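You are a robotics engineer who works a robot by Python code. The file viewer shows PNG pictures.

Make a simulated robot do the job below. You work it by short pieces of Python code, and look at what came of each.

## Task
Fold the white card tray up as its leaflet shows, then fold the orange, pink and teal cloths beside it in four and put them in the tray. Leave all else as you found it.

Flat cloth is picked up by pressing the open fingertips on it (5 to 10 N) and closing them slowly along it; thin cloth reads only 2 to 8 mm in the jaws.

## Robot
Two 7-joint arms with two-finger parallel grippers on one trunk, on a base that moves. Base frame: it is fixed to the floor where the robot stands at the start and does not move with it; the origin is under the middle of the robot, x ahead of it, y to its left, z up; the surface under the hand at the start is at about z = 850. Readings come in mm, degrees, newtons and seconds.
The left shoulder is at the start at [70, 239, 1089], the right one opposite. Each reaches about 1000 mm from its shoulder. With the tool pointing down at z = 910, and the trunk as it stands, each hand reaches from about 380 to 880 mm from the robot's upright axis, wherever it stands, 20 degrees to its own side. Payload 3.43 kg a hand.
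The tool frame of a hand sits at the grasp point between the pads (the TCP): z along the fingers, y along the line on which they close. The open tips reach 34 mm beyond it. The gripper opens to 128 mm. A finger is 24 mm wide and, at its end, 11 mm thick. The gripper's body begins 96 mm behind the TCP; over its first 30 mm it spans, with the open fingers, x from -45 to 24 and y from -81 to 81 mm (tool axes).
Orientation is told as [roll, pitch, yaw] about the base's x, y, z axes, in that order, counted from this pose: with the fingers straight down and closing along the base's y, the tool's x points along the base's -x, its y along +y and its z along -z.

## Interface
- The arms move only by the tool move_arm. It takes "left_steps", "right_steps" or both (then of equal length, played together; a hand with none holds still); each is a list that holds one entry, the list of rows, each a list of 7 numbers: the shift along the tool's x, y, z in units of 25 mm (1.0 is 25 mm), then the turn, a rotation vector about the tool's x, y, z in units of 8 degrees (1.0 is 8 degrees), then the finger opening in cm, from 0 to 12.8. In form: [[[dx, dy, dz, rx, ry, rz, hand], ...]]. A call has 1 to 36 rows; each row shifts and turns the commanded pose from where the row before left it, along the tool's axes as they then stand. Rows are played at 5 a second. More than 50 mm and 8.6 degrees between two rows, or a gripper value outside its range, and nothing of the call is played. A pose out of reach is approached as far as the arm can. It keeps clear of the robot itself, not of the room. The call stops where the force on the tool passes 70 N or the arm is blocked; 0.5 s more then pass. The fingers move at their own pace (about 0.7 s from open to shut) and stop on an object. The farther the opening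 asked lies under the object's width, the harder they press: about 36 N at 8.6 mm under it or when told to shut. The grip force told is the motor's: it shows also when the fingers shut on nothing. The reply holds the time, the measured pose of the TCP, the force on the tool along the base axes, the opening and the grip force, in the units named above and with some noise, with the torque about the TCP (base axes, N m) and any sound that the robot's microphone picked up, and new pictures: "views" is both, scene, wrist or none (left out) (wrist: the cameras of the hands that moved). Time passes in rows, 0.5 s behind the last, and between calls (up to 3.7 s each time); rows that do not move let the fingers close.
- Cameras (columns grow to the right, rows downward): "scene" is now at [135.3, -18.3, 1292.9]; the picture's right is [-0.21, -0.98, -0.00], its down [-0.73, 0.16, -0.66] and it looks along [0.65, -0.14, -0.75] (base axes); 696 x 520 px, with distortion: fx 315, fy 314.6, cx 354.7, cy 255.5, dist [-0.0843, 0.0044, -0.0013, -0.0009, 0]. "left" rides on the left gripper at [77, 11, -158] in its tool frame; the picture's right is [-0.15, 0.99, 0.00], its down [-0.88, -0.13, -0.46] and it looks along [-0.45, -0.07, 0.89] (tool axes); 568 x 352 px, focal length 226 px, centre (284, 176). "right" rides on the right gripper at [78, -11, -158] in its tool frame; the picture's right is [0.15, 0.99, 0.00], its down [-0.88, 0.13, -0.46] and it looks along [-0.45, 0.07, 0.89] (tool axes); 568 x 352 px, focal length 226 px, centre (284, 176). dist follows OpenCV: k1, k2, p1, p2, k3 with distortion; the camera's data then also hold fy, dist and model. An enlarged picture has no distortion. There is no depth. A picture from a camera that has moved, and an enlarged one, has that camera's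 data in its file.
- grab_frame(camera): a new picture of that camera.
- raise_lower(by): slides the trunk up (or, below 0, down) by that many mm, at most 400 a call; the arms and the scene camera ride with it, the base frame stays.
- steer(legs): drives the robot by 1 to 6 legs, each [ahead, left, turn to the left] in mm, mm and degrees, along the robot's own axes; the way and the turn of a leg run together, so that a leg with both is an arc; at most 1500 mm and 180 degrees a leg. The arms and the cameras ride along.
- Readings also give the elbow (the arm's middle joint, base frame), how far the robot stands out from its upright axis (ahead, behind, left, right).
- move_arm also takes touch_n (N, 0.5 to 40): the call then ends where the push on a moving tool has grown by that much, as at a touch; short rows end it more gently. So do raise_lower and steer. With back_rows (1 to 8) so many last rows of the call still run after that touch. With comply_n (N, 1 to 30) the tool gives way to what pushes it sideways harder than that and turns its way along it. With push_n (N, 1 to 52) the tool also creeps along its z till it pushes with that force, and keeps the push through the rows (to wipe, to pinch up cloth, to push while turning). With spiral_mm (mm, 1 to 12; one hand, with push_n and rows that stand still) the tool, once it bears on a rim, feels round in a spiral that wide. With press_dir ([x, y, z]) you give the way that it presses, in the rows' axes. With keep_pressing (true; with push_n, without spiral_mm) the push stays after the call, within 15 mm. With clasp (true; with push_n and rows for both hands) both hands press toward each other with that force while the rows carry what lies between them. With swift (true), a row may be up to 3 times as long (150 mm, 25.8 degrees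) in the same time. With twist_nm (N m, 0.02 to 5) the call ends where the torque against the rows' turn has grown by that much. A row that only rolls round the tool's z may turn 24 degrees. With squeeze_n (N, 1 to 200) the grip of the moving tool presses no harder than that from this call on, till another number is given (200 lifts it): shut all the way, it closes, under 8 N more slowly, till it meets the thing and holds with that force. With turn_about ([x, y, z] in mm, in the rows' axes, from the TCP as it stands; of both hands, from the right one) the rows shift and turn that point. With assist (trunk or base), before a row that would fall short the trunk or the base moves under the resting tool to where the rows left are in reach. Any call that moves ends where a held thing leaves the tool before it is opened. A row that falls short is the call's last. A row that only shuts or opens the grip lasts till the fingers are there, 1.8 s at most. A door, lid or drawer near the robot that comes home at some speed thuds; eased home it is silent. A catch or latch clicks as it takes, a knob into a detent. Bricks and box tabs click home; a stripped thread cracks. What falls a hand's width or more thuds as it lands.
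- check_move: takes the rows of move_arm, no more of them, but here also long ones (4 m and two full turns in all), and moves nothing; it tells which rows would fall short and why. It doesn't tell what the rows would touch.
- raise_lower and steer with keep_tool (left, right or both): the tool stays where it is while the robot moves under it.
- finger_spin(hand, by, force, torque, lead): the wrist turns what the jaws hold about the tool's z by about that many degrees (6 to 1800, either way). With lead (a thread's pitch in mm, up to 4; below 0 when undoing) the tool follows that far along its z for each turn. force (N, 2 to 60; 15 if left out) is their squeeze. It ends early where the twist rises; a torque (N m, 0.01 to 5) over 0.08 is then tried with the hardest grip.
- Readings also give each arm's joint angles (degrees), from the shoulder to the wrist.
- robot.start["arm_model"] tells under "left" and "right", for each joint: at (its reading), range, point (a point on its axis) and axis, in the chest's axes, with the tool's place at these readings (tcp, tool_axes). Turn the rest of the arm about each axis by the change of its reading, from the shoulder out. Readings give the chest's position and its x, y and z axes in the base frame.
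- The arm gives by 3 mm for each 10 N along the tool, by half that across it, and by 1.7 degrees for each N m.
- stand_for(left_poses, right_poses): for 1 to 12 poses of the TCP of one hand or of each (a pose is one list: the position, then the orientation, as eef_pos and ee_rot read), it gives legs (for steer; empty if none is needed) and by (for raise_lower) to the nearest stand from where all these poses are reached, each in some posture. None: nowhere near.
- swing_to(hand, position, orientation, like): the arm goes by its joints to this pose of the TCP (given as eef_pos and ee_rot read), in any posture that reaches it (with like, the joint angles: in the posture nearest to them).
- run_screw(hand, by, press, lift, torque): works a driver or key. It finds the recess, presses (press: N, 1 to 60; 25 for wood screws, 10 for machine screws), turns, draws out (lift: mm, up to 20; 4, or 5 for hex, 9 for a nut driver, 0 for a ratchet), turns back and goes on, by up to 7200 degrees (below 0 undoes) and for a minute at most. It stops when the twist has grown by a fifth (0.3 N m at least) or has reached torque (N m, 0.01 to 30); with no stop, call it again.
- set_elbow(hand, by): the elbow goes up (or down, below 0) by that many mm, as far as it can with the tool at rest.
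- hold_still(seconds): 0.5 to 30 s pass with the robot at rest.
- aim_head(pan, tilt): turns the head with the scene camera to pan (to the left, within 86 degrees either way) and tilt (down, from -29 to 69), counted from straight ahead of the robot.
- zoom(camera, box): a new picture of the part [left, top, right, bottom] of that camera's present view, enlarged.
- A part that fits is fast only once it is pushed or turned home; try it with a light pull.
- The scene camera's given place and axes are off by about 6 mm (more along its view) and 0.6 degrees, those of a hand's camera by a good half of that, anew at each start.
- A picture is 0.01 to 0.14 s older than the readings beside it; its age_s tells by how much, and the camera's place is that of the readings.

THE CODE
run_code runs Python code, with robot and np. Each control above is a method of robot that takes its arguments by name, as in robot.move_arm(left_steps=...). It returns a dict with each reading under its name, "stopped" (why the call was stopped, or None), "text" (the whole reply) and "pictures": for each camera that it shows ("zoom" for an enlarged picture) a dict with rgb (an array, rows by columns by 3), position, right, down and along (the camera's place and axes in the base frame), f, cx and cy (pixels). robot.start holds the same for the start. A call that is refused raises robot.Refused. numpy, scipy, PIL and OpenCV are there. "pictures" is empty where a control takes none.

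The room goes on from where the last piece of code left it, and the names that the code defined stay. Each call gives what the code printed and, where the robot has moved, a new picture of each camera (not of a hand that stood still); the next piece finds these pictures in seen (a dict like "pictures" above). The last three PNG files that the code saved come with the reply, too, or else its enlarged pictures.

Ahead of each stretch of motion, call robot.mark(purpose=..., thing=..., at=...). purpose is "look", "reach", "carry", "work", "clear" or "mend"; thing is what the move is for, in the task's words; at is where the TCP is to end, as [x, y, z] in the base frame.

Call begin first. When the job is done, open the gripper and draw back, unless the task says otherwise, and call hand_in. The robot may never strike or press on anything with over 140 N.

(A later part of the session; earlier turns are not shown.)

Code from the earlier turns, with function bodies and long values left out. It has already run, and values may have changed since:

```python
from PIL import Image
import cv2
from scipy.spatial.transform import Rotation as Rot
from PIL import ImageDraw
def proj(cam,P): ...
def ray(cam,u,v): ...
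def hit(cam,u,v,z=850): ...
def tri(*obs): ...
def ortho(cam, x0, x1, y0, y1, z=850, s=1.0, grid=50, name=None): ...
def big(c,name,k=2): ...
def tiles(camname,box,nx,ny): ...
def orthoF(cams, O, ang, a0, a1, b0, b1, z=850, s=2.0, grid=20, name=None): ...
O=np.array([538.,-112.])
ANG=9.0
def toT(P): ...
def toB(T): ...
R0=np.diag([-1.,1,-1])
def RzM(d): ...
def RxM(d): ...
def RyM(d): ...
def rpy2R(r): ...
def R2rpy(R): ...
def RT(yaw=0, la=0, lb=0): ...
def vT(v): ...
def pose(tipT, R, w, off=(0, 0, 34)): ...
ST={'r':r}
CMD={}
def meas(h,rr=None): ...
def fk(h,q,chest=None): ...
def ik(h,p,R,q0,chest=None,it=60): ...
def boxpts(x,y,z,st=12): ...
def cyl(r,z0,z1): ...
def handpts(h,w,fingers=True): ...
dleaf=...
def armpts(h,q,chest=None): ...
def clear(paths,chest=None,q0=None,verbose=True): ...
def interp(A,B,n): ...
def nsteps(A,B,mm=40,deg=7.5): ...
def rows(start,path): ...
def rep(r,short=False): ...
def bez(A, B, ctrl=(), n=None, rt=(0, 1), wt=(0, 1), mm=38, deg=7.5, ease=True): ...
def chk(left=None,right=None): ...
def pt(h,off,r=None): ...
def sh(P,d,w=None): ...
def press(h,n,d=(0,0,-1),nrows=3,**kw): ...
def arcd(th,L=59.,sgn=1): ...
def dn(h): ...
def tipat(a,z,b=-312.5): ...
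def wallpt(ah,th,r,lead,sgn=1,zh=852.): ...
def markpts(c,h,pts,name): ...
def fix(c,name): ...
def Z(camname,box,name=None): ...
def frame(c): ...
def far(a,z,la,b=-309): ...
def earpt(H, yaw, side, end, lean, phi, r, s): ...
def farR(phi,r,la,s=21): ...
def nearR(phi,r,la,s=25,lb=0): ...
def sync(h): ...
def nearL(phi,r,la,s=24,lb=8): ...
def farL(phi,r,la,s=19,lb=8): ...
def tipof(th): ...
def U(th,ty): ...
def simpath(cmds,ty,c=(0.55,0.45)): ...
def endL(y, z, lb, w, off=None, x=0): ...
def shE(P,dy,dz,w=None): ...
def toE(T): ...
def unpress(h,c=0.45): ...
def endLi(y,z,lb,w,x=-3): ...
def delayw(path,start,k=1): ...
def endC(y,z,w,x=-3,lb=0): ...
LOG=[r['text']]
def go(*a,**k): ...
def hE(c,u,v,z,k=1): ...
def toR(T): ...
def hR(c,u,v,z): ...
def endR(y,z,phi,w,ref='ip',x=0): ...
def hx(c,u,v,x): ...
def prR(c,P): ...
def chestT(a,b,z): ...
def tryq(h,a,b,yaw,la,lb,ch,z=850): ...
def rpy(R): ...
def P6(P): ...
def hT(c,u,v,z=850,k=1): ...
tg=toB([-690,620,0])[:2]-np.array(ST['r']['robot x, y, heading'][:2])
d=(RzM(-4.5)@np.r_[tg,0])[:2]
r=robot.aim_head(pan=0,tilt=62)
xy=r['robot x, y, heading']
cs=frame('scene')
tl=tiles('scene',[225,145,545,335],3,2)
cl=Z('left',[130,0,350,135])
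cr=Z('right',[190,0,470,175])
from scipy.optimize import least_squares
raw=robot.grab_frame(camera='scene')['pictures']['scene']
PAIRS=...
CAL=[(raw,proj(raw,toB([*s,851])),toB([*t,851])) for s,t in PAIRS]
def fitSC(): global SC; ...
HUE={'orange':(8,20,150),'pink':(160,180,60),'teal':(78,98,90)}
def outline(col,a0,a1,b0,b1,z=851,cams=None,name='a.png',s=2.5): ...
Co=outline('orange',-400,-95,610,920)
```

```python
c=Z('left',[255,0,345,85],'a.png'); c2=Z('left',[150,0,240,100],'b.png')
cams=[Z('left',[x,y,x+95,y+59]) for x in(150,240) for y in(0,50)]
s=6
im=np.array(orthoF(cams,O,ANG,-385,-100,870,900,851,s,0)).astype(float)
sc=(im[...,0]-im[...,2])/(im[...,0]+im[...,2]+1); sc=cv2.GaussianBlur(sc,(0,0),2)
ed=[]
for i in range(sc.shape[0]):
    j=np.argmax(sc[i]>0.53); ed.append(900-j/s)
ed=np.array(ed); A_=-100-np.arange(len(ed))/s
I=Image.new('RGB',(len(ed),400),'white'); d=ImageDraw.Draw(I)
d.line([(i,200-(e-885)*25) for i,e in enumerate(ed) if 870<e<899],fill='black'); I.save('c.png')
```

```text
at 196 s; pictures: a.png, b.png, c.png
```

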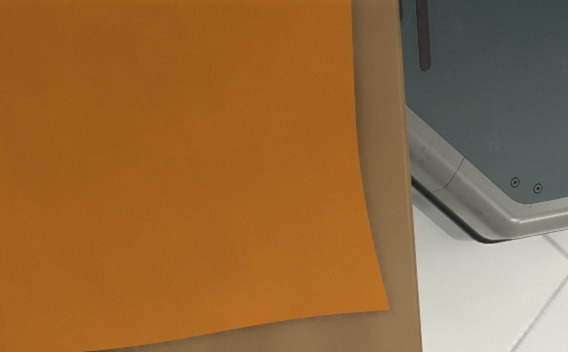

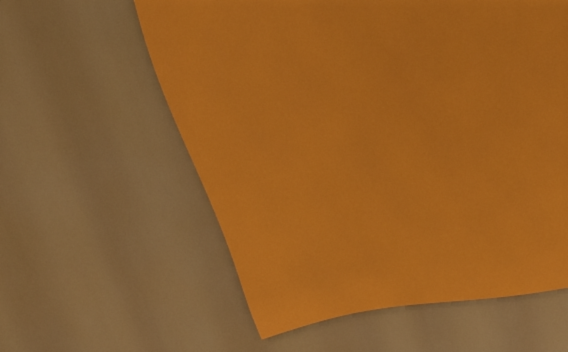

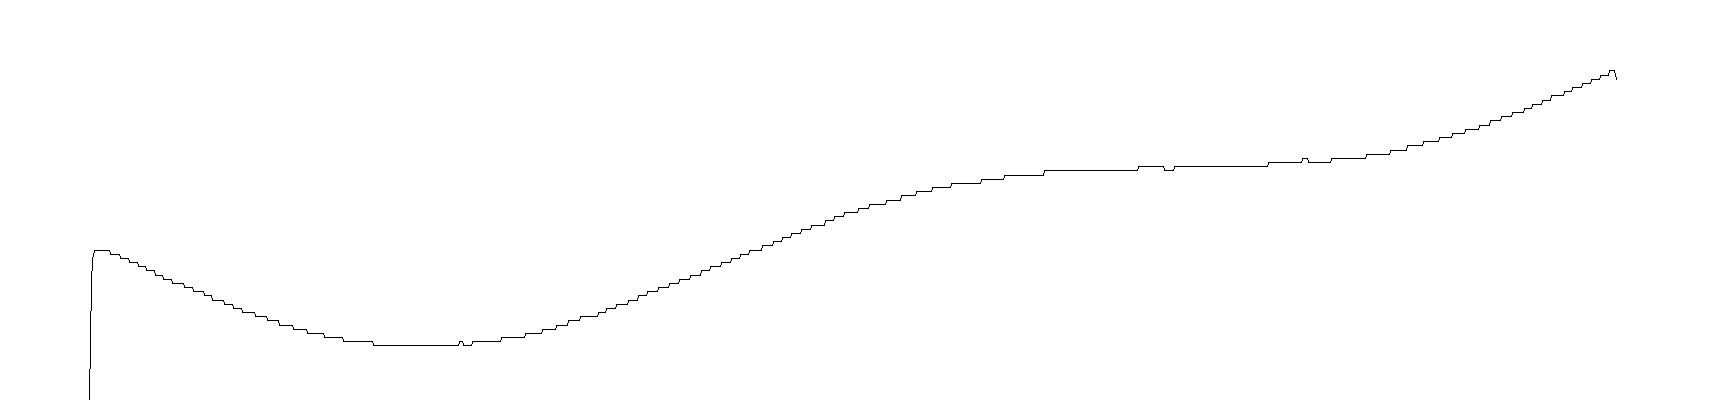

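```python
def unit(v): v=np.asarray(v,float); return v/np.linalg.norm(v)
def RL(yaw,la,lb):
    # yaw about vertical, then lean of the top by the vector (la,lb) degrees toward +a,+b
    return RzM(ANG)@Rot.from_rotvec(np.radians([-lb,la,0])).as_matrix()@RzM(yaw)@R0
def lowest(P):
    p,R,w=P; q=np.array([[x,s*(w/2+t),34] for x in(-12,12) for s in(1,-1) for t in(0,11)]); return (q@R.T+p)[:,2].min()
SG={'left':-1,'right':1}
def ipose(h,ab,z,R,w,sg=None,wreal=None):
    sg=SG[h] if sg is None else sg
    wr=w if wreal is None else wreal
    P=pose([ab[0],ab[1],z],R,w,(0,sg*wr/2,34)); return P
def plan1(C,din=50,lean=38,n=15,apex=92,drag=(0,0)):
    out={}
    for h,k0,k1,kopp,kopp1 in(('left','NL','FL','FR','NR'),('right','NR','FR','FL','NL')):
        u=unit(C[kopp]-C[k0]); u1=unit(C[kopp1]-C[k1])
        A=C[k0]+u*din; B=C[k1]+u1*din+np.array(drag)
        y0=np.degrees(np.arctan2(u[1],u[0]))+(90 if h=='left' else -90)
        y1=np.degrees(np.arctan2(-u1[1],-u1[0]))+(90 if h=='left' else -90)
        out[h]=dict(A=A,B=B,y0=y0,y1=y1,L=-u1*lean,u=u,u1=u1)
    return out
def arc(h,d,n=15,apex=92,wr=4,zend=858,A=None,out=13):
    A=d['A'] if A is None else A; path=[]
    for i in range(1,n+1):
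        t=i/n; x=(1-np.cos(np.pi*t))/2*0.7+0.3*t
        ab=A+(d['B']-A)*x; hgt=apex*(1-(2*x-1)**2)**0.85 if x<1 else 0
        yaw=d['y0']+(d['y1']-d['y0'])*t
        la=d['L'][0]*t**1.5; lb=np.sign(d['L'][1])*max(abs(d['L'][1])*t**1.5,min(out,out*t/0.35))
        R=RL(yaw,la,lb); P=ipose(h,ab,852+hgt,R,0,wreal=wr)
        lo=lowest((P[0],P[1],wr)); need=852+(zend-852)*min(1,t*4)
        if lo<need: P=sh(P,(0,0,need-lo))
        path.append(P)
    return path
D=plan1(Co); print(D)
W0=34
pre={h:ipose(h,D[h]['A'],857,RL(D[h]['y0'],0,0),W0) for h in D}
ap={}
for h in D:
    A=CMD[h]; Bp=pre[h]
    ap[h]=bez(A,Bp,ctrl=[toT(A[0])*np.array([0,0,1])+(toT(Bp[0])*0.7+toT(A[0])*0.3)*np.array([1,1,0]),toT(Bp[0])+np.array([0,0,90])],n=17,rt=(0,0.8))
chk(left=ap['left'],right=ap['right'])
fold={h:arc(h,D[h]) for h in D}
clear({h:ap[h]+fold[h] for h in D})
a={h+'_steps':[rows(CMD[h],[pre[h]]+fold[h])] for h in D}
print(robot.check_move(**a)['text'])
```

```text
{'left': {'A': array([-333.1,  854.9]), 'B': array([-156.4,  848.4]), 'y0': np.float64(43.70852647345855), 'y1': np.float64(133.22756916327035), 'L': array([27.7, 26. ]), 'u': array([ 0.7, -0.7]), 'u1': array([-0.7, -0.7])}, 'right': {'A': array([-336.8,  678.8]), 'B': array([-159.3,  673.1]), 'y0': np.float64(-46.77243083672967), 'y1': np.float64(-136.29147352654144), 'L': array([ 26.3, -27.5]), 'u': array([0.7, 0.7]), 'u1': array([-0.7,  0.7])}}
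{'left ik': (0, 16), 'left hand-leaf': (560, 15), 'left arm-leaf': (597, 16), 'left wall': (369, 0), 'left table': (7, 16), 'right ik': (0, 16), 'right hand-leaf': (164, 0), 'right arm-leaf': (192, 16), 'right wall': (285, 9), 'right table': (7, 16), 'hands': (27, 16)}
left q [  66.3   48.6 -119.8  127.8 -135.2   66.3  -42.5] elbow T [-348.  1166.8 1283.6]
right q [  76.2   -0.1 -128.2  111.5 -120.1   61.8   -9.3] elbow T [-211.3  411.5 1300.3]
17 rows: every row is in reach
{'left ik': (0, 31), 'left hand-leaf': (553, 17), 'left arm-leaf': (595, 17), 'left wall': (124, 31), 'left table': (7, 16), 'right ik': (0, 31), 'right hand-leaf': (164, 0), 'right arm-leaf': (87, 31), 'right wall': (134, 31), 'right table': (7, 16), 'hands': (9, 17)}
left q [  64.8   35.8 -101.    64.2  -60.1   73.2  -30.2] elbow T [-292.1 1088.9 1259.5]
right q [  64.4   12.3 -101.    61.7  -63.3   63.1   -7.9] elbow T [-241.9  325.5 1232.3]
every row is in reach
at 196 s; pictures: scene
```

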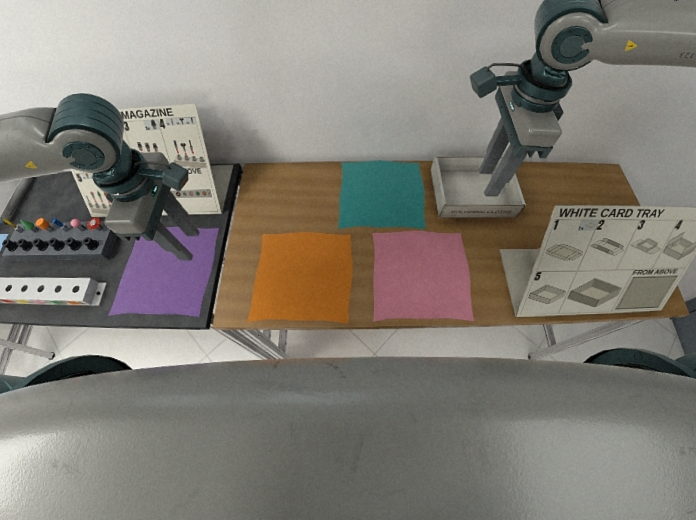

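```python
cs=frame('scene')
print('bottom right',hT(cs,441,427,852,2),'top right',[hT(cs,389,208,z,2) for z in(1090,1107,1120)])
print('own leaflet: bottom left',hT(cs,1032,633,852,2),'top left',hT(cs,1110,412,1107,2))
_dleaf=dleaf
def dleaf(T):
    T2=T.copy(); T2[:,0]-=315; T2[:,1]-=1208
    return np.minimum(_dleaf(T),_dleaf(T2))
clear({h:ap[h]+fold[h] for h in D})
robot.mark(purpose='reach',thing='orange cloth: its two near corners',at=pre['left'][0].tolist())
r=go(left=ap['left'],right=ap['right'])
cl=Z('left',[184,60,384,230]); cr=Z('right',[184,60,384,230])
```

```text
bottom right [ -43.8 1018.2  852. ] top right [array([ 136.1, 1033.8, 1090. ]), array([ 112.4, 1020.2, 1107. ]), array([  94.3, 1009.8, 1120. ])]
own leaflet: bottom left [-368.3  227.8  852. ] top left [-218.2  225.1 1107. ]
{'left ik': (0, 31), 'left hand-leaf': (53, 31), 'left arm-leaf': (61, 31), 'left wall': (124, 31), 'left table': (7, 16), 'right ik': (0, 31), 'right hand-leaf': (164, 0), 'right arm-leaf': (87, 31), 'right wall': (134, 31), 'right table': (7, 16), 'hands': (9, 17)}
left q [  64.8   35.8 -101.    64.2  -60.1   73.2  -30.2] elbow T [-292.1 1088.9 1259.5]
right q [  64.4   12.3 -101.    61.7  -63.3   63.1   -7.9] elbow T [-241.9  325.5 1232.3]
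t 200.7 stopped: None
  left tipT [-343.6  866.3  857. ] rpy [-0.3  0.2 52.7] w 34.3 gf 0.0 F_T [ 0.1 -0.1 -0.1] M_T [0.03, 0.02, 0.01] cmd-meas [-1.1  0.6  0. ]
  right tipT [-349.3  668.2  856.6] rpy [  0.2   0.1 -37.7] w 35.1 gf 0.1 F_T [-0.3  0.   0.6] M_T [-0.02, -0.05, 0.01] cmd-meas [ 0.2 -0.9  0.4]
  > left joints allow a turn about the tool's z of: [150.0, -280.0]
  > right joints allow a turn about the tool's z of: [240.0, -180.0]
  > stops so far: 2, the hardest at 85 N
at 201 s; pictures: scene, right, left, 567_zoom.png, 568_zoom.png
```

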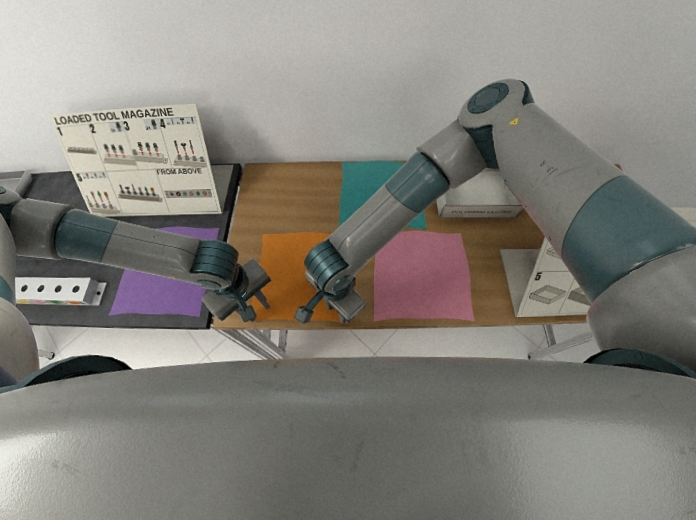

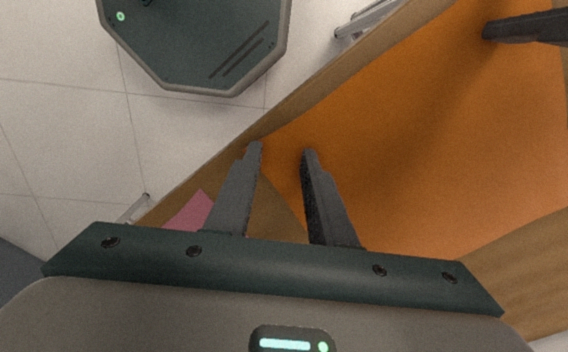

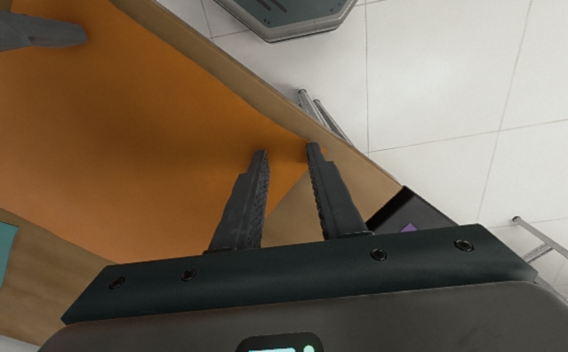

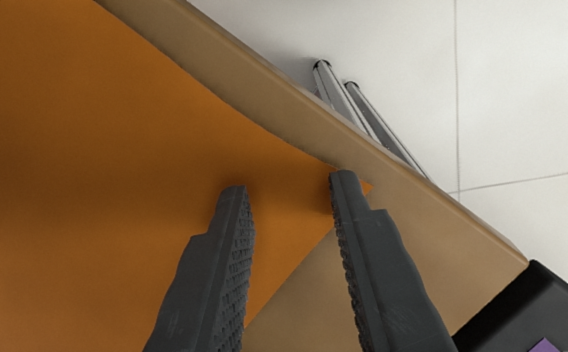

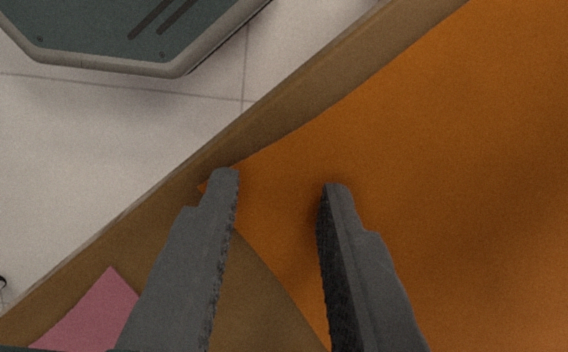

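```python
def pinchpath(h,sg,W0,nstill=5,wend=4,step=4.,share=1.0):
    P=CMD[h]; y=P[1][:,1]*sg; y=y*np.array([1,1,0]); path=[P]*nstill
    ws=list(np.arange(W0-step,12.5,-step))
    for w in ws: path.append((P[0]+y*(W0-w)/2*share,P[1],float(w)))
    path+= [(P[0]+y*(W0-(ws[-1]+wend)/2)/2*share,P[1],0.),(P[0]+y*(W0-wend)/2*share,P[1],0.),(P[0]+y*(W0-wend)/2*share,P[1],0.)]
    return path
robot.mark(purpose='work',thing='orange cloth: pinch its two near corners',at=toB([*D['left']['A'],885]).tolist())
r=go(left=pinchpath('left',-1,34),right=pinchpath('right',1,34),push_n=7)
cl=Z('left',[214,80,354,200]); cr=Z('right',[214,80,354,200])
```

```text
t 203.7 stopped: None
  left tipT [-333.8  855.8  851.7] rpy [ 0.2  0.1 52.5] w 0.0 gf 28.0 F_T [-2.1  1.2  6.2] M_T [-0.0, -0.01, -0.01] cmd-meas [0. 0. 0.]
  right tipT [-339.5  677.9  851.2] rpy [ -0.1   0.1 -37.4] w 2.2 gf 36.0 F_T [-1.3 -1.1  5.9] M_T [-0.06, 0.05, -0.01] cmd-meas [0. 0. 0.]
  > left joints allow a turn about the tool's z of: [150.0, -280.0]
  > right joints allow a turn about the tool's z of: [240.0, -170.0]
  > stops so far: 2, the hardest at 85 N
at 204 s; pictures: scene, right, left, 571_zoom.png, 572_zoom.png
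```

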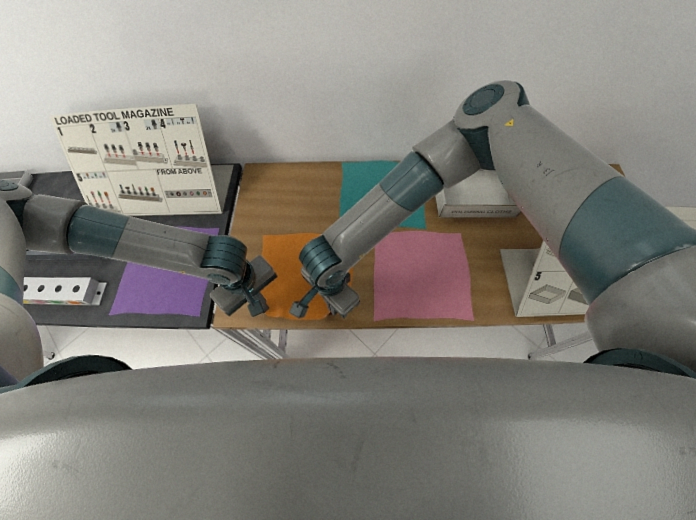

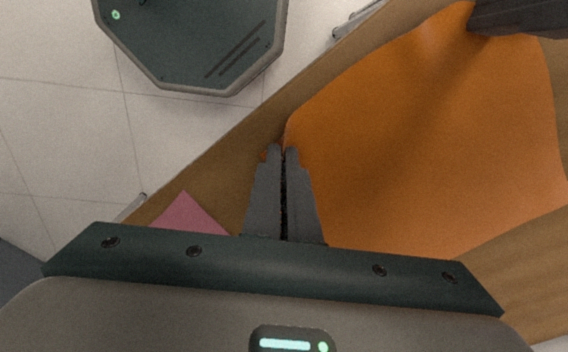

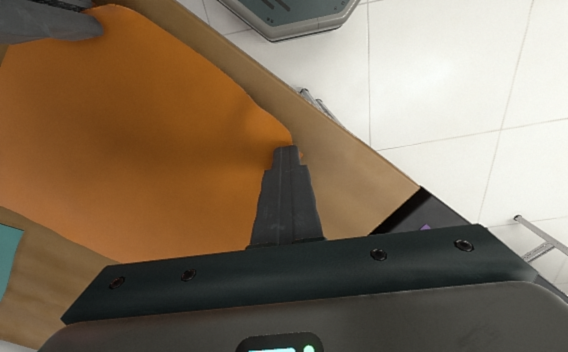

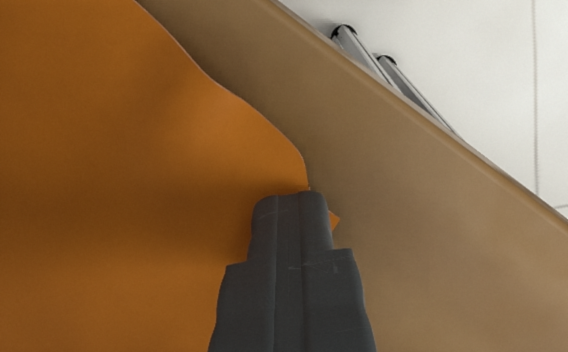

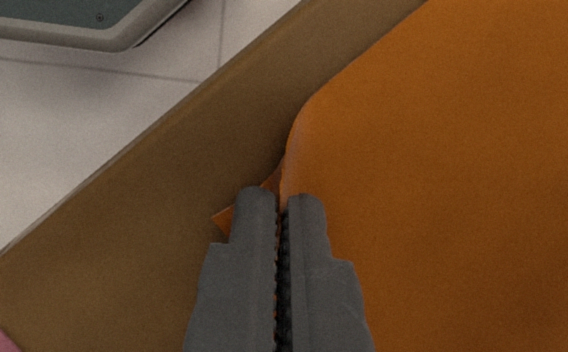

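```python
c1=Z('right',[400,0,568,104]); c2=Z('left',[0,0,320,200]); c3=Z('scene',[235,275,335,335])
```

```text
at 204 s; pictures: 574_zoom.png, 575_zoom.png, 576_zoom.png
```

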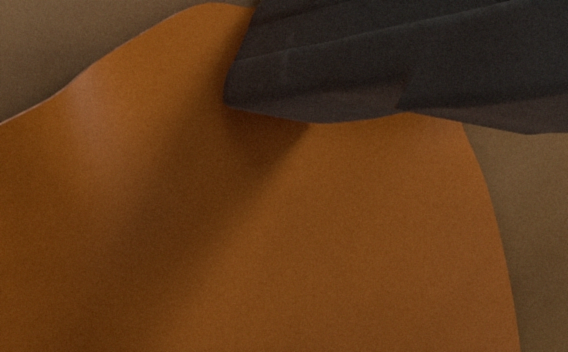

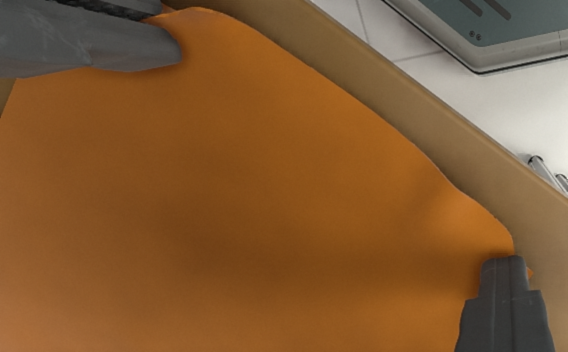

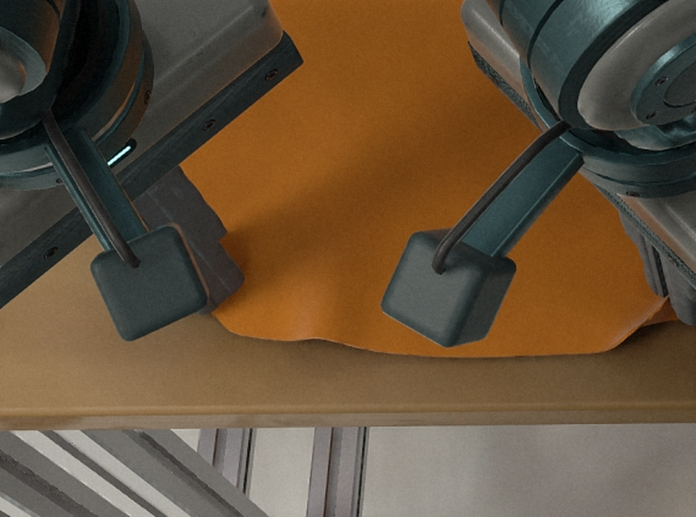

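```python
fold={}
for h in D:
    A=pt(h,(0,SG[h]*1.5,34))[:2]; print(h,A,D[h]['A']); fold[h]=arc(h,D[h],A=A,wr=3)
    print([np.round(toT(P[0]+P[1]@np.array([0,0,34]))).tolist() for P in fold[h][:5]])
robot.mark(purpose='work',thing='orange cloth: fold it in half',at=fold['left'][-1][0].tolist())
first={h:[sh(CMD[h],(0,0,3))]+fold[h][:3] for h in D}
r=go(left=first['left'],right=first['right'])
cl=Z('left',[184,60,384,230]); cr=Z('right',[184,60,384,230]); c3=Z('scene',[225,255,365,345])
```

```text
left [-332.7  854.7] [-333.1  854.9]
[[-329.0, 855.0, 866.0], [-322.0, 855.0, 881.0], [-312.0, 855.0, 898.0], [-300.0, 854.0, 914.0], [-286.0, 853.0, 928.0]]
right [-338.4  679. ] [-336.8  678.8]
[[-335.0, 678.0, 866.0], [-327.0, 678.0, 881.0], [-317.0, 678.0, 898.0], [-305.0, 677.0, 914.0], [-291.0, 677.0, 928.0]]
t 205.8 stopped: None
  left tipT [-311.9  855.3  895.6] rpy [-1.6  7.6 70.8] w 0.0 gf 28.5 F_T [-0.3 -0.4 -0.3] M_T [0.08, -0.03, 0.0] cmd-meas [ 0.4 -0.7  2.4]
  right tipT [-316.3  676.7  895.8] rpy [  1.1   7.9 -55.7] w 2.2 gf 36.4 F_T [-1.4  0.8 -0.2] M_T [-0.15, -0.25, 0.0] cmd-meas [-0.8  1.   2.2]
  > left joints allow a turn about the tool's z of: [150.0, -220.0]
  > right joints allow a turn about the tool's z of: [220.0, -190.0]
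  > stops so far: 2, the hardest at 85 N
at 206 s; pictures: scene, right, left, 578_zoom.png, 579_zoom.png, 580_zoom.png
```

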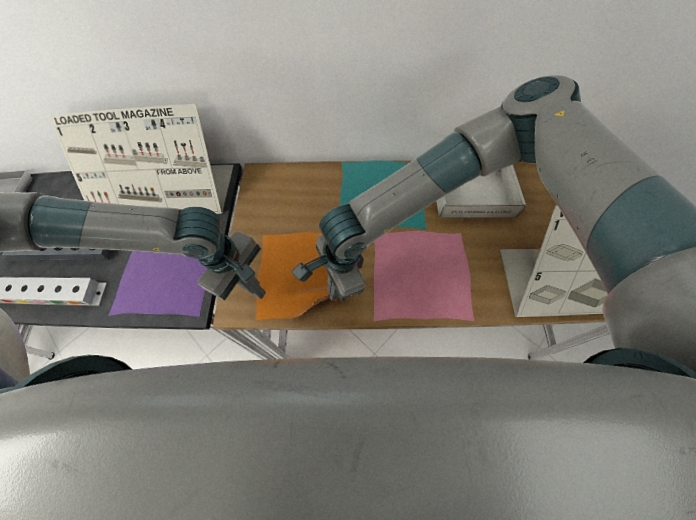

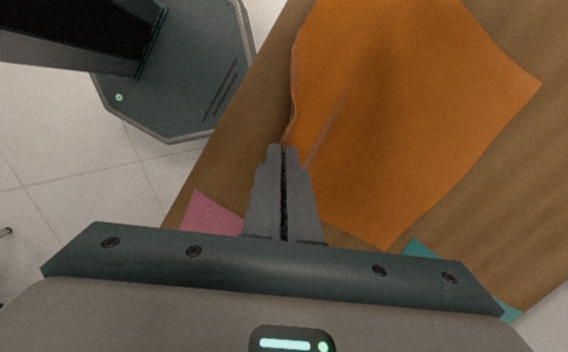

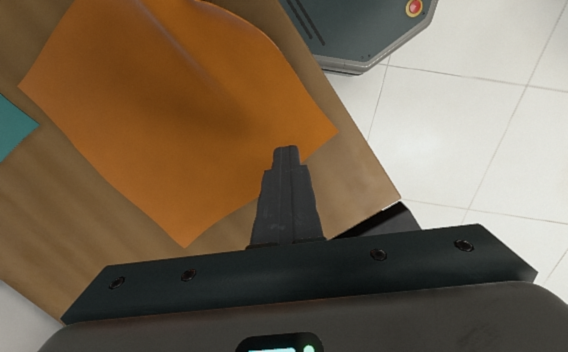

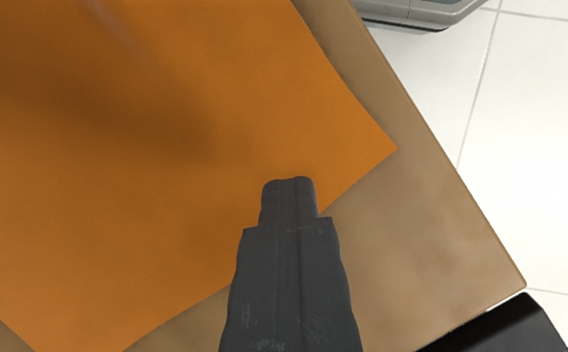

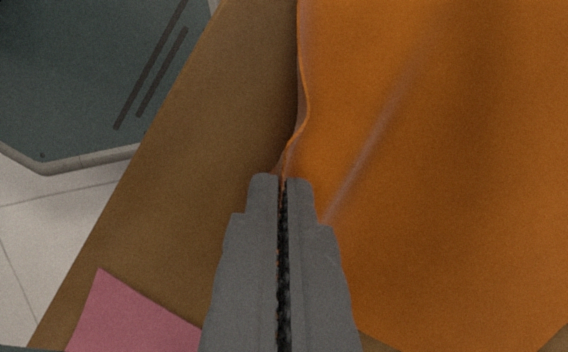

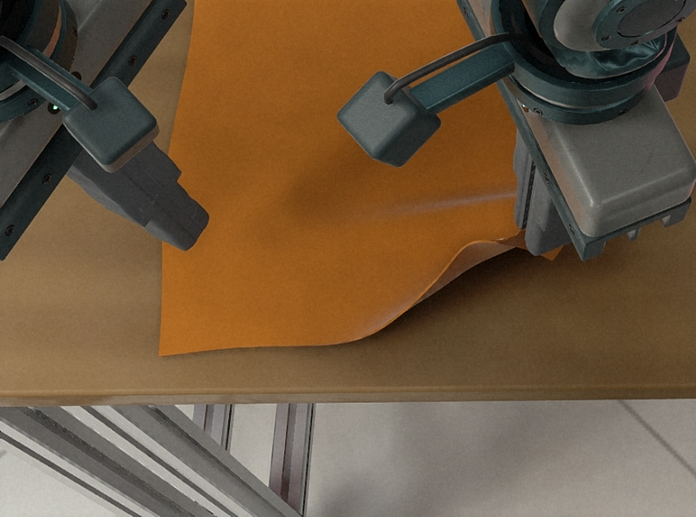

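```python
cl=frame('left'); cams=[Z('left',[0,0,400,250]),]
orthoF([cl]+cams,O,ANG,-400,-95,610,920,851.5,2.5,20,'a.png')
for n,uv in dict(NL=(338,131),FL=(185,247),FR=(19,87)).items(): print(n,hT(cl,*uv,851.5))
cr=frame('right')
for n,uv in dict(FL=(541,84),FR=(387,250)).items(): print(n,hT(cr,*uv,851.5))
C2=outline('orange',-400,-95,610,920,name='b.png')
```

```text
NL [-364.7  871.   851.5]
FL [-120.5  882.6  851.5]
FR [-116.2  632.2  851.5]
FL [-123.   882.9  851.5]
FR [-121.6  638.2  851.5]
orange {'FL': [-123.2, 881.0], 'FR': [-118.0, 718.2], 'NL': [-363.2, 871.0], 'NR': [-304.4, 693.8]} area cm2 333
at 206 s; pictures: a.png, b.png
```

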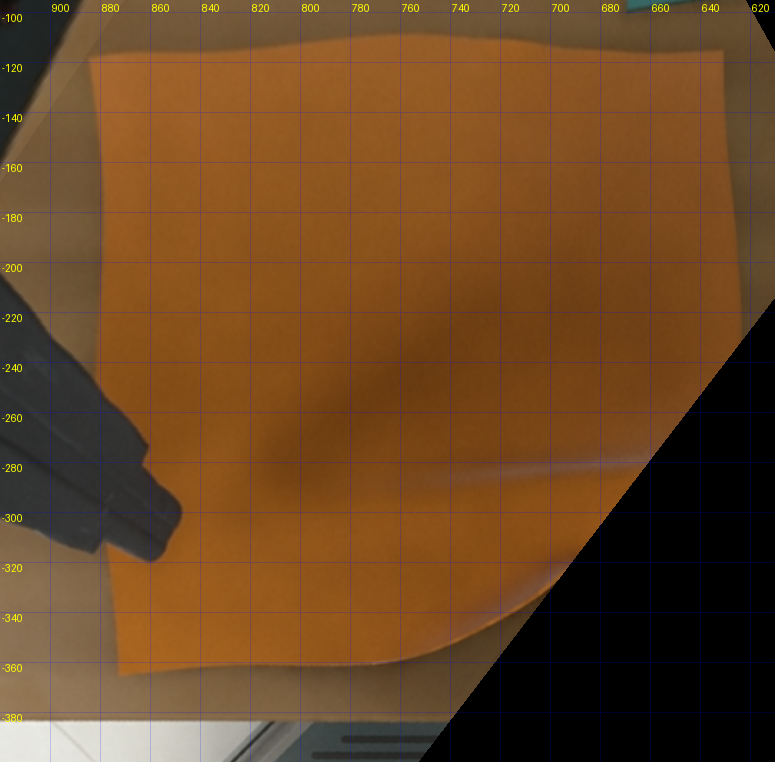

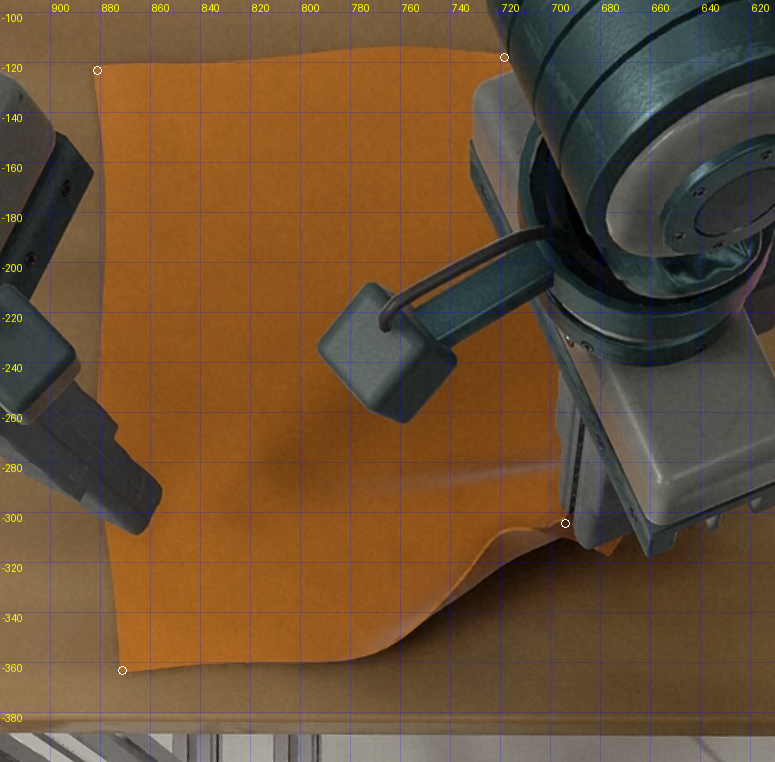

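```python
def handpts(h,w,fingers=True):
    sy=12 if h=='left' else -12
    L=[boxpts((-45,24),(-81,81),(-126,-96)),boxpts((-45,30),(-70,70),(-170,-126)),boxpts((62,105),(sy-18,sy+18),(-195,-150)),cyl(52,-290,-170)]
    if fingers:
        for s in(1,-1):
            L.append(boxpts((-12,12),sorted((s*w/2,s*(w/2+11))),(-4,34)));L.append(boxpts((-12,12),sorted((s*w/2,s*(w/2+17))),(-96,-4)))
    return np.vstack(L)
AL=np.array([-314.5,860.5]); W0=42
B=ipose('left',AL,856,RL(93,0,0),W0)
lp=bez(CMD['left'],B,ctrl=[toT(B[0])+np.array([0,8,35])],n=6,wt=(0,0.6))
chk(left=lp)
robot.mark(purpose='mend',thing='orange cloth: pinch the near left corner again',at=B[0].tolist())
r=go(left=lp)
cl=Z('left',[184,60,384,230])
```

```text
{'left ik': (0, 5), 'left hand-leaf': (262, 0), 'left arm-leaf': (347, 0), 'left wall': (377, 0), 'left table': (6, 5), 'right ik': (0, 0), 'right hand-leaf': (364, 0), 'right arm-leaf': (164, 0), 'right wall': (299, 0), 'right table': (46, 0), 'hands': (10, 5)}
left q [  58.2   49.5 -108.1  126.6 -134.    71.8    1.2] elbow T [-369.1 1171.2 1252.4]
6 rows: every row is in reach
t 207.6 stopped: None
  left tipT [-335.5  859.5  853.1] rpy [ -0.4   0.1 102.2] w 41.6 gf 0.0 F_T [ 0.   0.7 -0.4] M_T [-0.11, -0.0, 0.01] cmd-meas [ 0.3 -0.1  2.9]
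  right tipT [-316.4  676.8  895.7] rpy [  1.1   7.9 -55.7] w 2.2 gf 36.0 F_T [-1.4  0.9 -0.1] M_T [-0.16, -0.26, 0.0] cmd-meas [-0.7  1.   2.3]
  > left joints allow a turn about the tool's z of: [200.0, -230.0]
  > stops so far: 2, the hardest at 85 N
at 208 s; pictures: scene, left, 589_zoom.png
```

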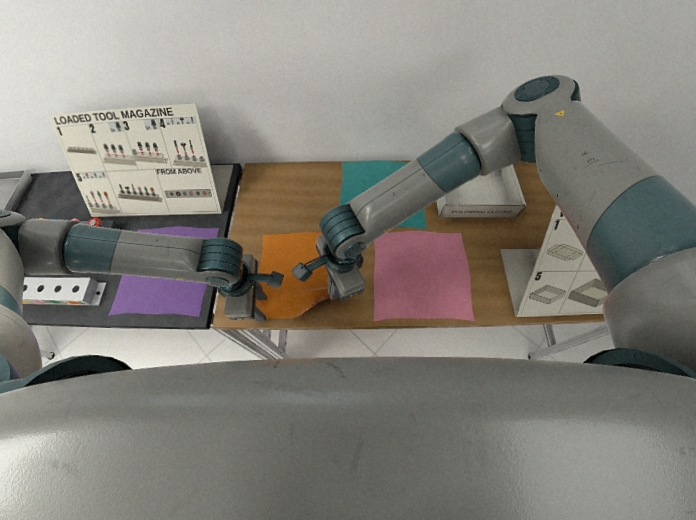

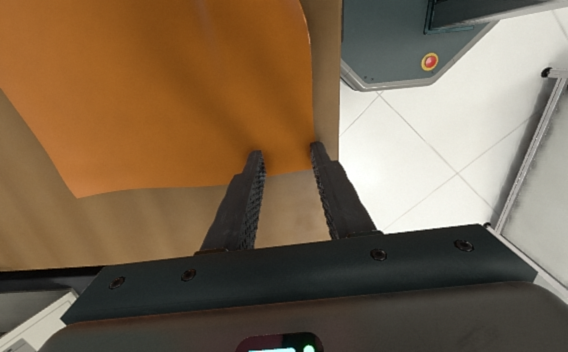

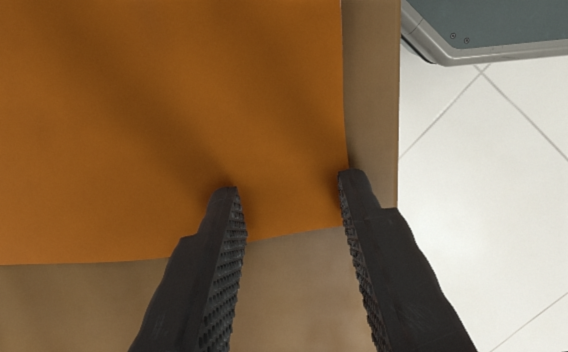

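```python
P=CMD['left']; CMD['left']=P
path=pinchpath('left',-1,42,nstill=4,wend=3,step=4.)
robot.mark(purpose='mend',thing='orange cloth: pinch the near left corner again',at=path[-1][0].tolist())
r=go(left=path,push_n=8)
cl=Z('left',[214,80,354,200]); c3=Z('scene',[225,255,365,345])
```

```text
t 210.9 stopped: None
  left tipT [-316.9  860.6  851.6] rpy [ -0.1   0.2 102.1] w 2.4 gf 36.2 F_T [-1.9 -0.5  5.5] M_T [0.01, 0.04, -0.01] cmd-meas [0. 0. 0.]
  right tipT [-316.5  676.7  895.7] rpy [  1.1   7.9 -55.7] w 2.2 gf 35.8 F_T [-1.2  1.  -0.2] M_T [-0.18, -0.22, 0.01] cmd-meas [-0.5  1.   2.3]
  > left joints allow a turn about the tool's z of: [190.0, -230.0]
  > stops so far: 2, the hardest at 85 N
at 211 s; pictures: scene, left, 592_zoom.png, 593_zoom.png
```

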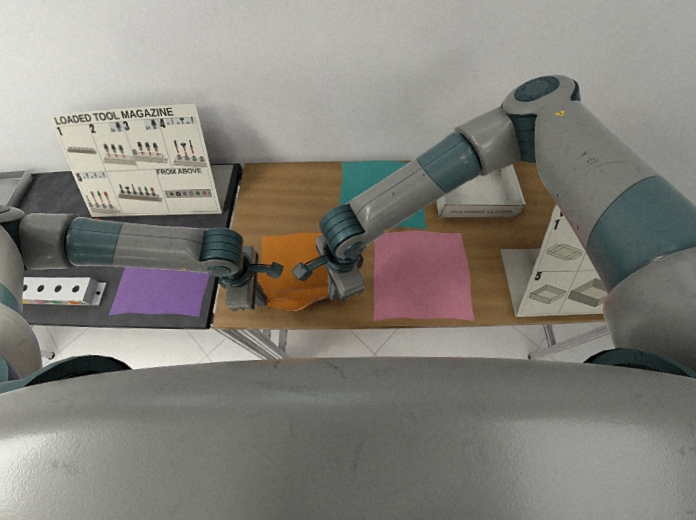

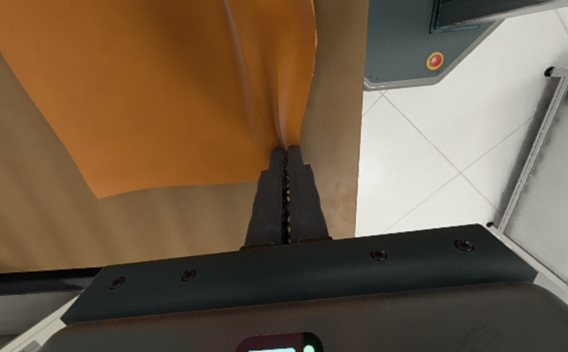

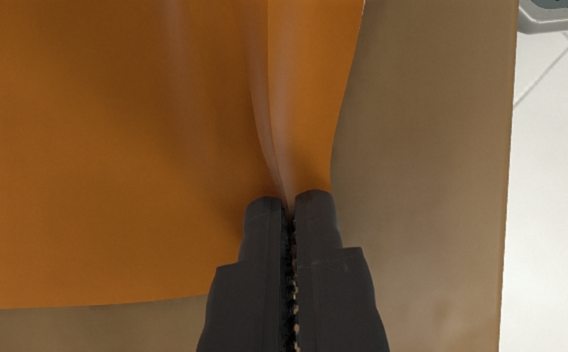

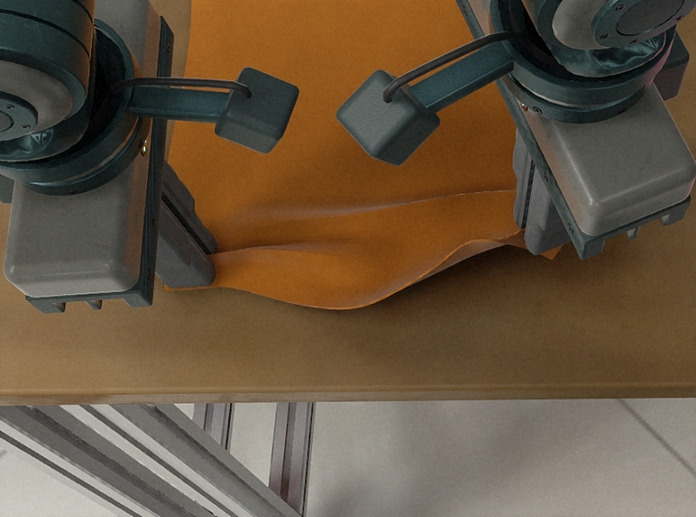

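```python
D['left'].update(B=np.array([-168.,866.]),y0=93.,y1=91.,L=np.array([40.,5.]))
D['right'].update(B=np.array([-155.,672.5]),L=np.array([30.,-24.]),y1=-128.)
AR=np.array([-338.4,679.])
fr=arc('right',D['right'],A=AR,wr=3)[3:]
fl=arc('left',D['left'],n=13,apex=82,A=pt('left',(0,-1.5,34))[:2],wr=3,out=5)
fr=[CMD['right']]+fr
chk(left=fl,right=fr)
print([round(np.linalg.norm((a[0]+a[1][:,2]*34)-(b[0]+b[1][:,2]*34))) for a,b in zip(fl,fr)])
robot.mark(purpose='work',thing='orange cloth: fold it in half',at=fl[-1][0].tolist())
r=go(left=fl,right=fr)
c3=Z('scene',[235,205,375,310])
```

```text
{'left ik': (0, 12), 'left hand-leaf': (75, 12), 'left arm-leaf': (83, 12), 'left wall': (79, 12), 'left table': (9, 12), 'right ik': (0, 12), 'right hand-leaf': (310, 11), 'right arm-leaf': (107, 11), 'right wall': (112, 12), 'right table': (9, 12), 'hands': (18, 0)}
left q [  65.3   24.5 -101.1   52.5  -72.    92.7  -63. ] elbow T [-257.8 1013.4 1245.7]
right q [  65.     8.1 -101.9   53.7  -60.9   69.7  -18.1] elbow T [-237.5  356.9 1233.9]
13 rows: every row is in reach
[186, 187, 187, 187, 188, 188, 189, 190, 191, 192, 192, 193, 193]
t 214.8 stopped: None
  left tipT [-168.1  866.   865. ] rpy [ 39.8   3.7 101.4] w 2.4 gf 35.7 F_T [ 0.4 -0.4 -0.1] M_T [-0.15, 0.04, 0.1] cmd-meas [-0.9  0.1  1.7]
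  right tipT [-154.3  671.6  863.8] rpy [ -38.2    0.8 -119.6] w 2.2 gf 36.0 F_T [-2.4  3.9 -0.1] M_T [-0.42, -0.37, 0.11] cmd-meas [-1.3  1.8  2. ]
  > left joints allow a turn about the tool's z of: [110.0, -240.0]
  > right joints allow a turn about the tool's z of: [210.0, -150.0]
  > stops so far: 2, the hardest at 85 N
at 215 s; pictures: scene, right, left, 597_zoom.png
```

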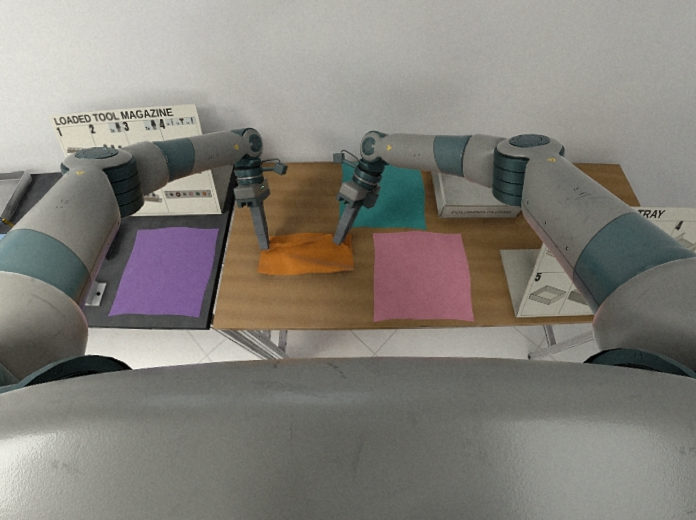

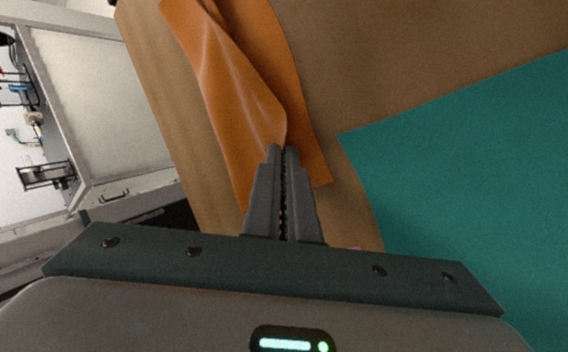

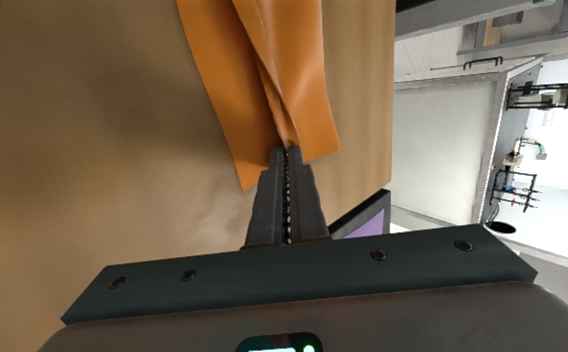

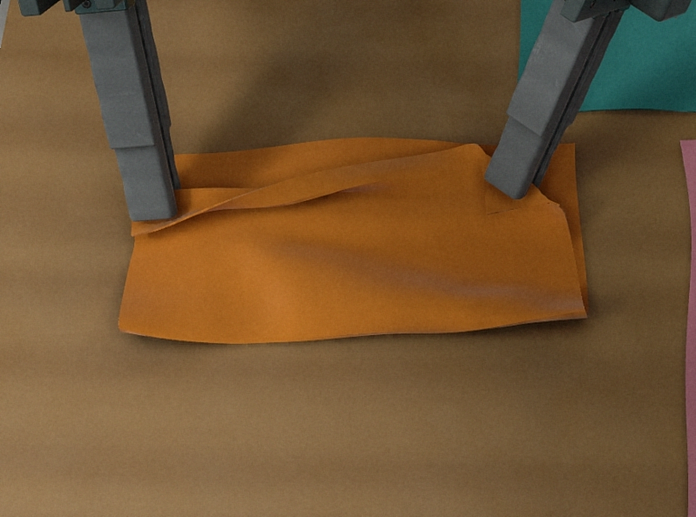

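```python
def openpath(h,sg,ws=(14,28,45),wr=3):
    P=CMD[h]; y=P[1][:,1]*sg
    return [(P[0]-y*(w-wr)/2,P[1],float(w)) for w in ws]
ol=openpath('left',-1); orr=openpath('right',1)
robot.mark(purpose='clear',thing='orange cloth',at=ol[-1][0].tolist())
r=go(left=ol,right=orr)
c3=Z('scene',[235,205,375,310]); cl=Z('left',[184,40,384,210]); cr=Z('right',[184,40,384,210])
```

```text
t 216.1 stopped: None
  left tipT [-184.   866.9  879. ] rpy [ 39.8   3.7 101.4] w 44.8 gf 0.2 F_T [0.7 1.4 0. ] M_T [-0.21, 0.16, 0.15] cmd-meas [-1.1 -0.5  1.2]
  right tipT [-167.6  681.3  877.5] rpy [ -38.2    0.7 -119.6] w 45.6 gf 0.1 F_T [-1.9  2.2 -0.7] M_T [-0.34, -0.22, 0.04] cmd-meas [-1.   2.2  1.3]
  > left joints allow a turn about the tool's z of: [110.0, -240.0]
  > right joints allow a turn about the tool's z of: [210.0, -160.0]
  > stops so far: 2, the hardest at 85 N
at 216 s; pictures: scene, right, left, 600_zoom.png, 601_zoom.png, 602_zoom.png
```

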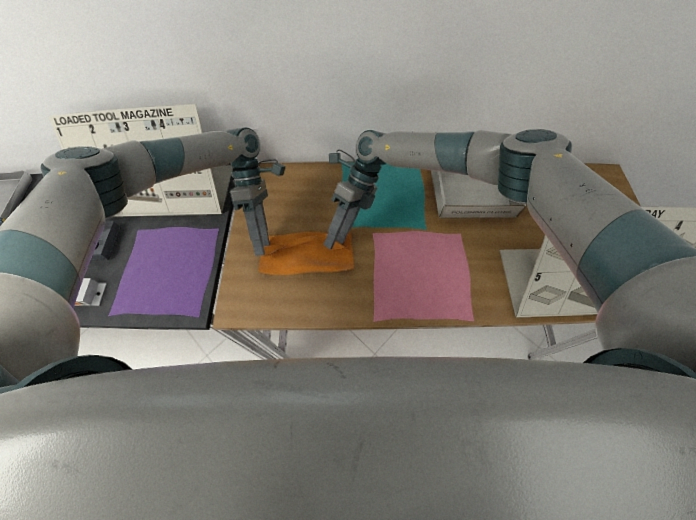

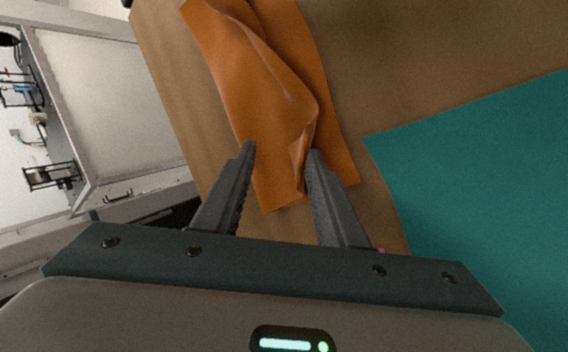

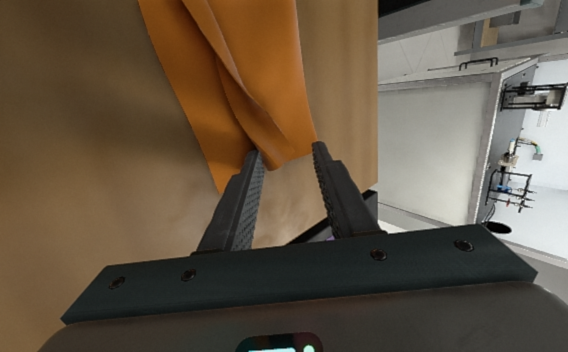

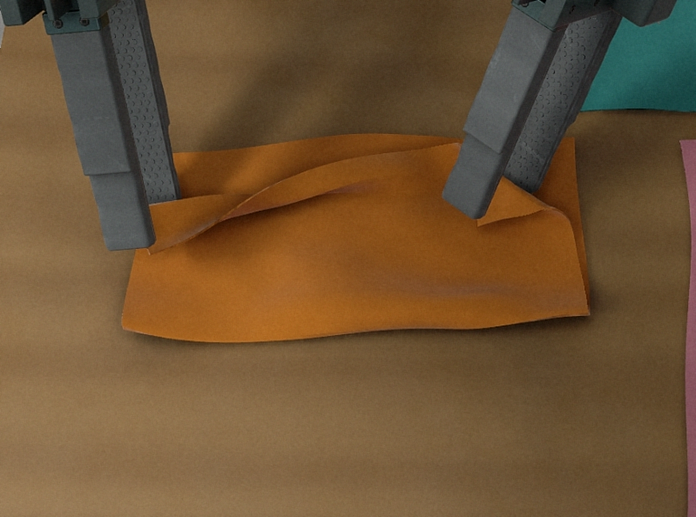

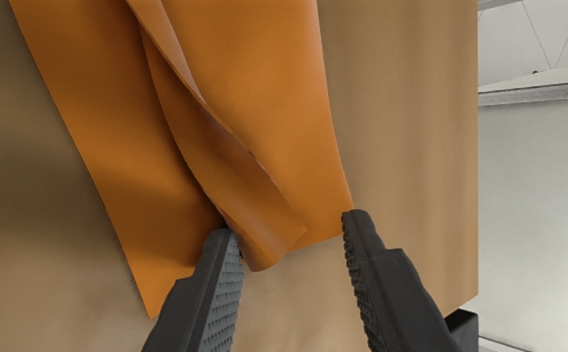

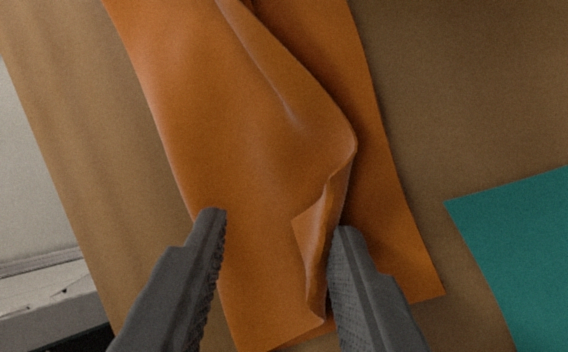

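```python
pl=[sh(CMD['left'],(x,0,z)) for x,z in((8,0),(20,0),(34,2))]
u=-D['right']['u1']; pr=[sh(CMD['right'],(x*u[0],x*u[1],z)) for x,z in((8,0),(20,0),(34,2))]
clear({'left':pl,'right':pr})
robot.mark(purpose='clear',thing='orange cloth',at=pl[-1][0].tolist())
r=go(left=pl,right=pr)
c3=Z('scene',[235,205,375,310]); cl=Z('left',[184,40,384,210]); cr=Z('right',[184,40,384,210])
```

```text
{'left ik': (0, 2), 'left hand-leaf': (71, 2), 'left arm-leaf': (80, 2), 'left wall': (61, 2), 'left table': (8, 0), 'right ik': (0, 2), 'right hand-leaf': (311, 0), 'right arm-leaf': (103, 1), 'right wall': (101, 2), 'right table': (8, 0), 'hands': (75, 0)}
left q [ 66.1  23.3 -99.5  49.4 -72.6  95.3 -64.4] elbow T [-250.2 1004.5 1251.5]
right q [  65.7    9.9 -100.1   54.9  -61.8   71.6  -17.9] elbow T [-233.7  343.7 1241.1]
t 217.6 stopped: None
  left tipT [-149.9  866.4  881. ] rpy [ 39.9   3.8 101.4] w 44.8 gf 0.1 F_T [ 0.9  0.9 -0.6] M_T [-0.17, 0.26, 0.11] cmd-meas [-1.2 -0.1  1.3]
  right tipT [-143.7  656.7  879.6] rpy [ -38.2    0.8 -119.6] w 45.6 gf 0.1 F_T [-2.8  2.5 -0.5] M_T [-0.38, -0.38, 0.0] cmd-meas [-1.4  2.3  1.2]
  > left joints allow a turn about the tool's z of: [100.0, -240.0]
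  > right joints allow a turn about the tool's z of: [210.0, -150.0]
  > stops so far: 2, the hardest at 85 N
at 218 s; pictures: scene, right, left, 605_zoom.png, 606_zoom.png, 607_zoom.png
```

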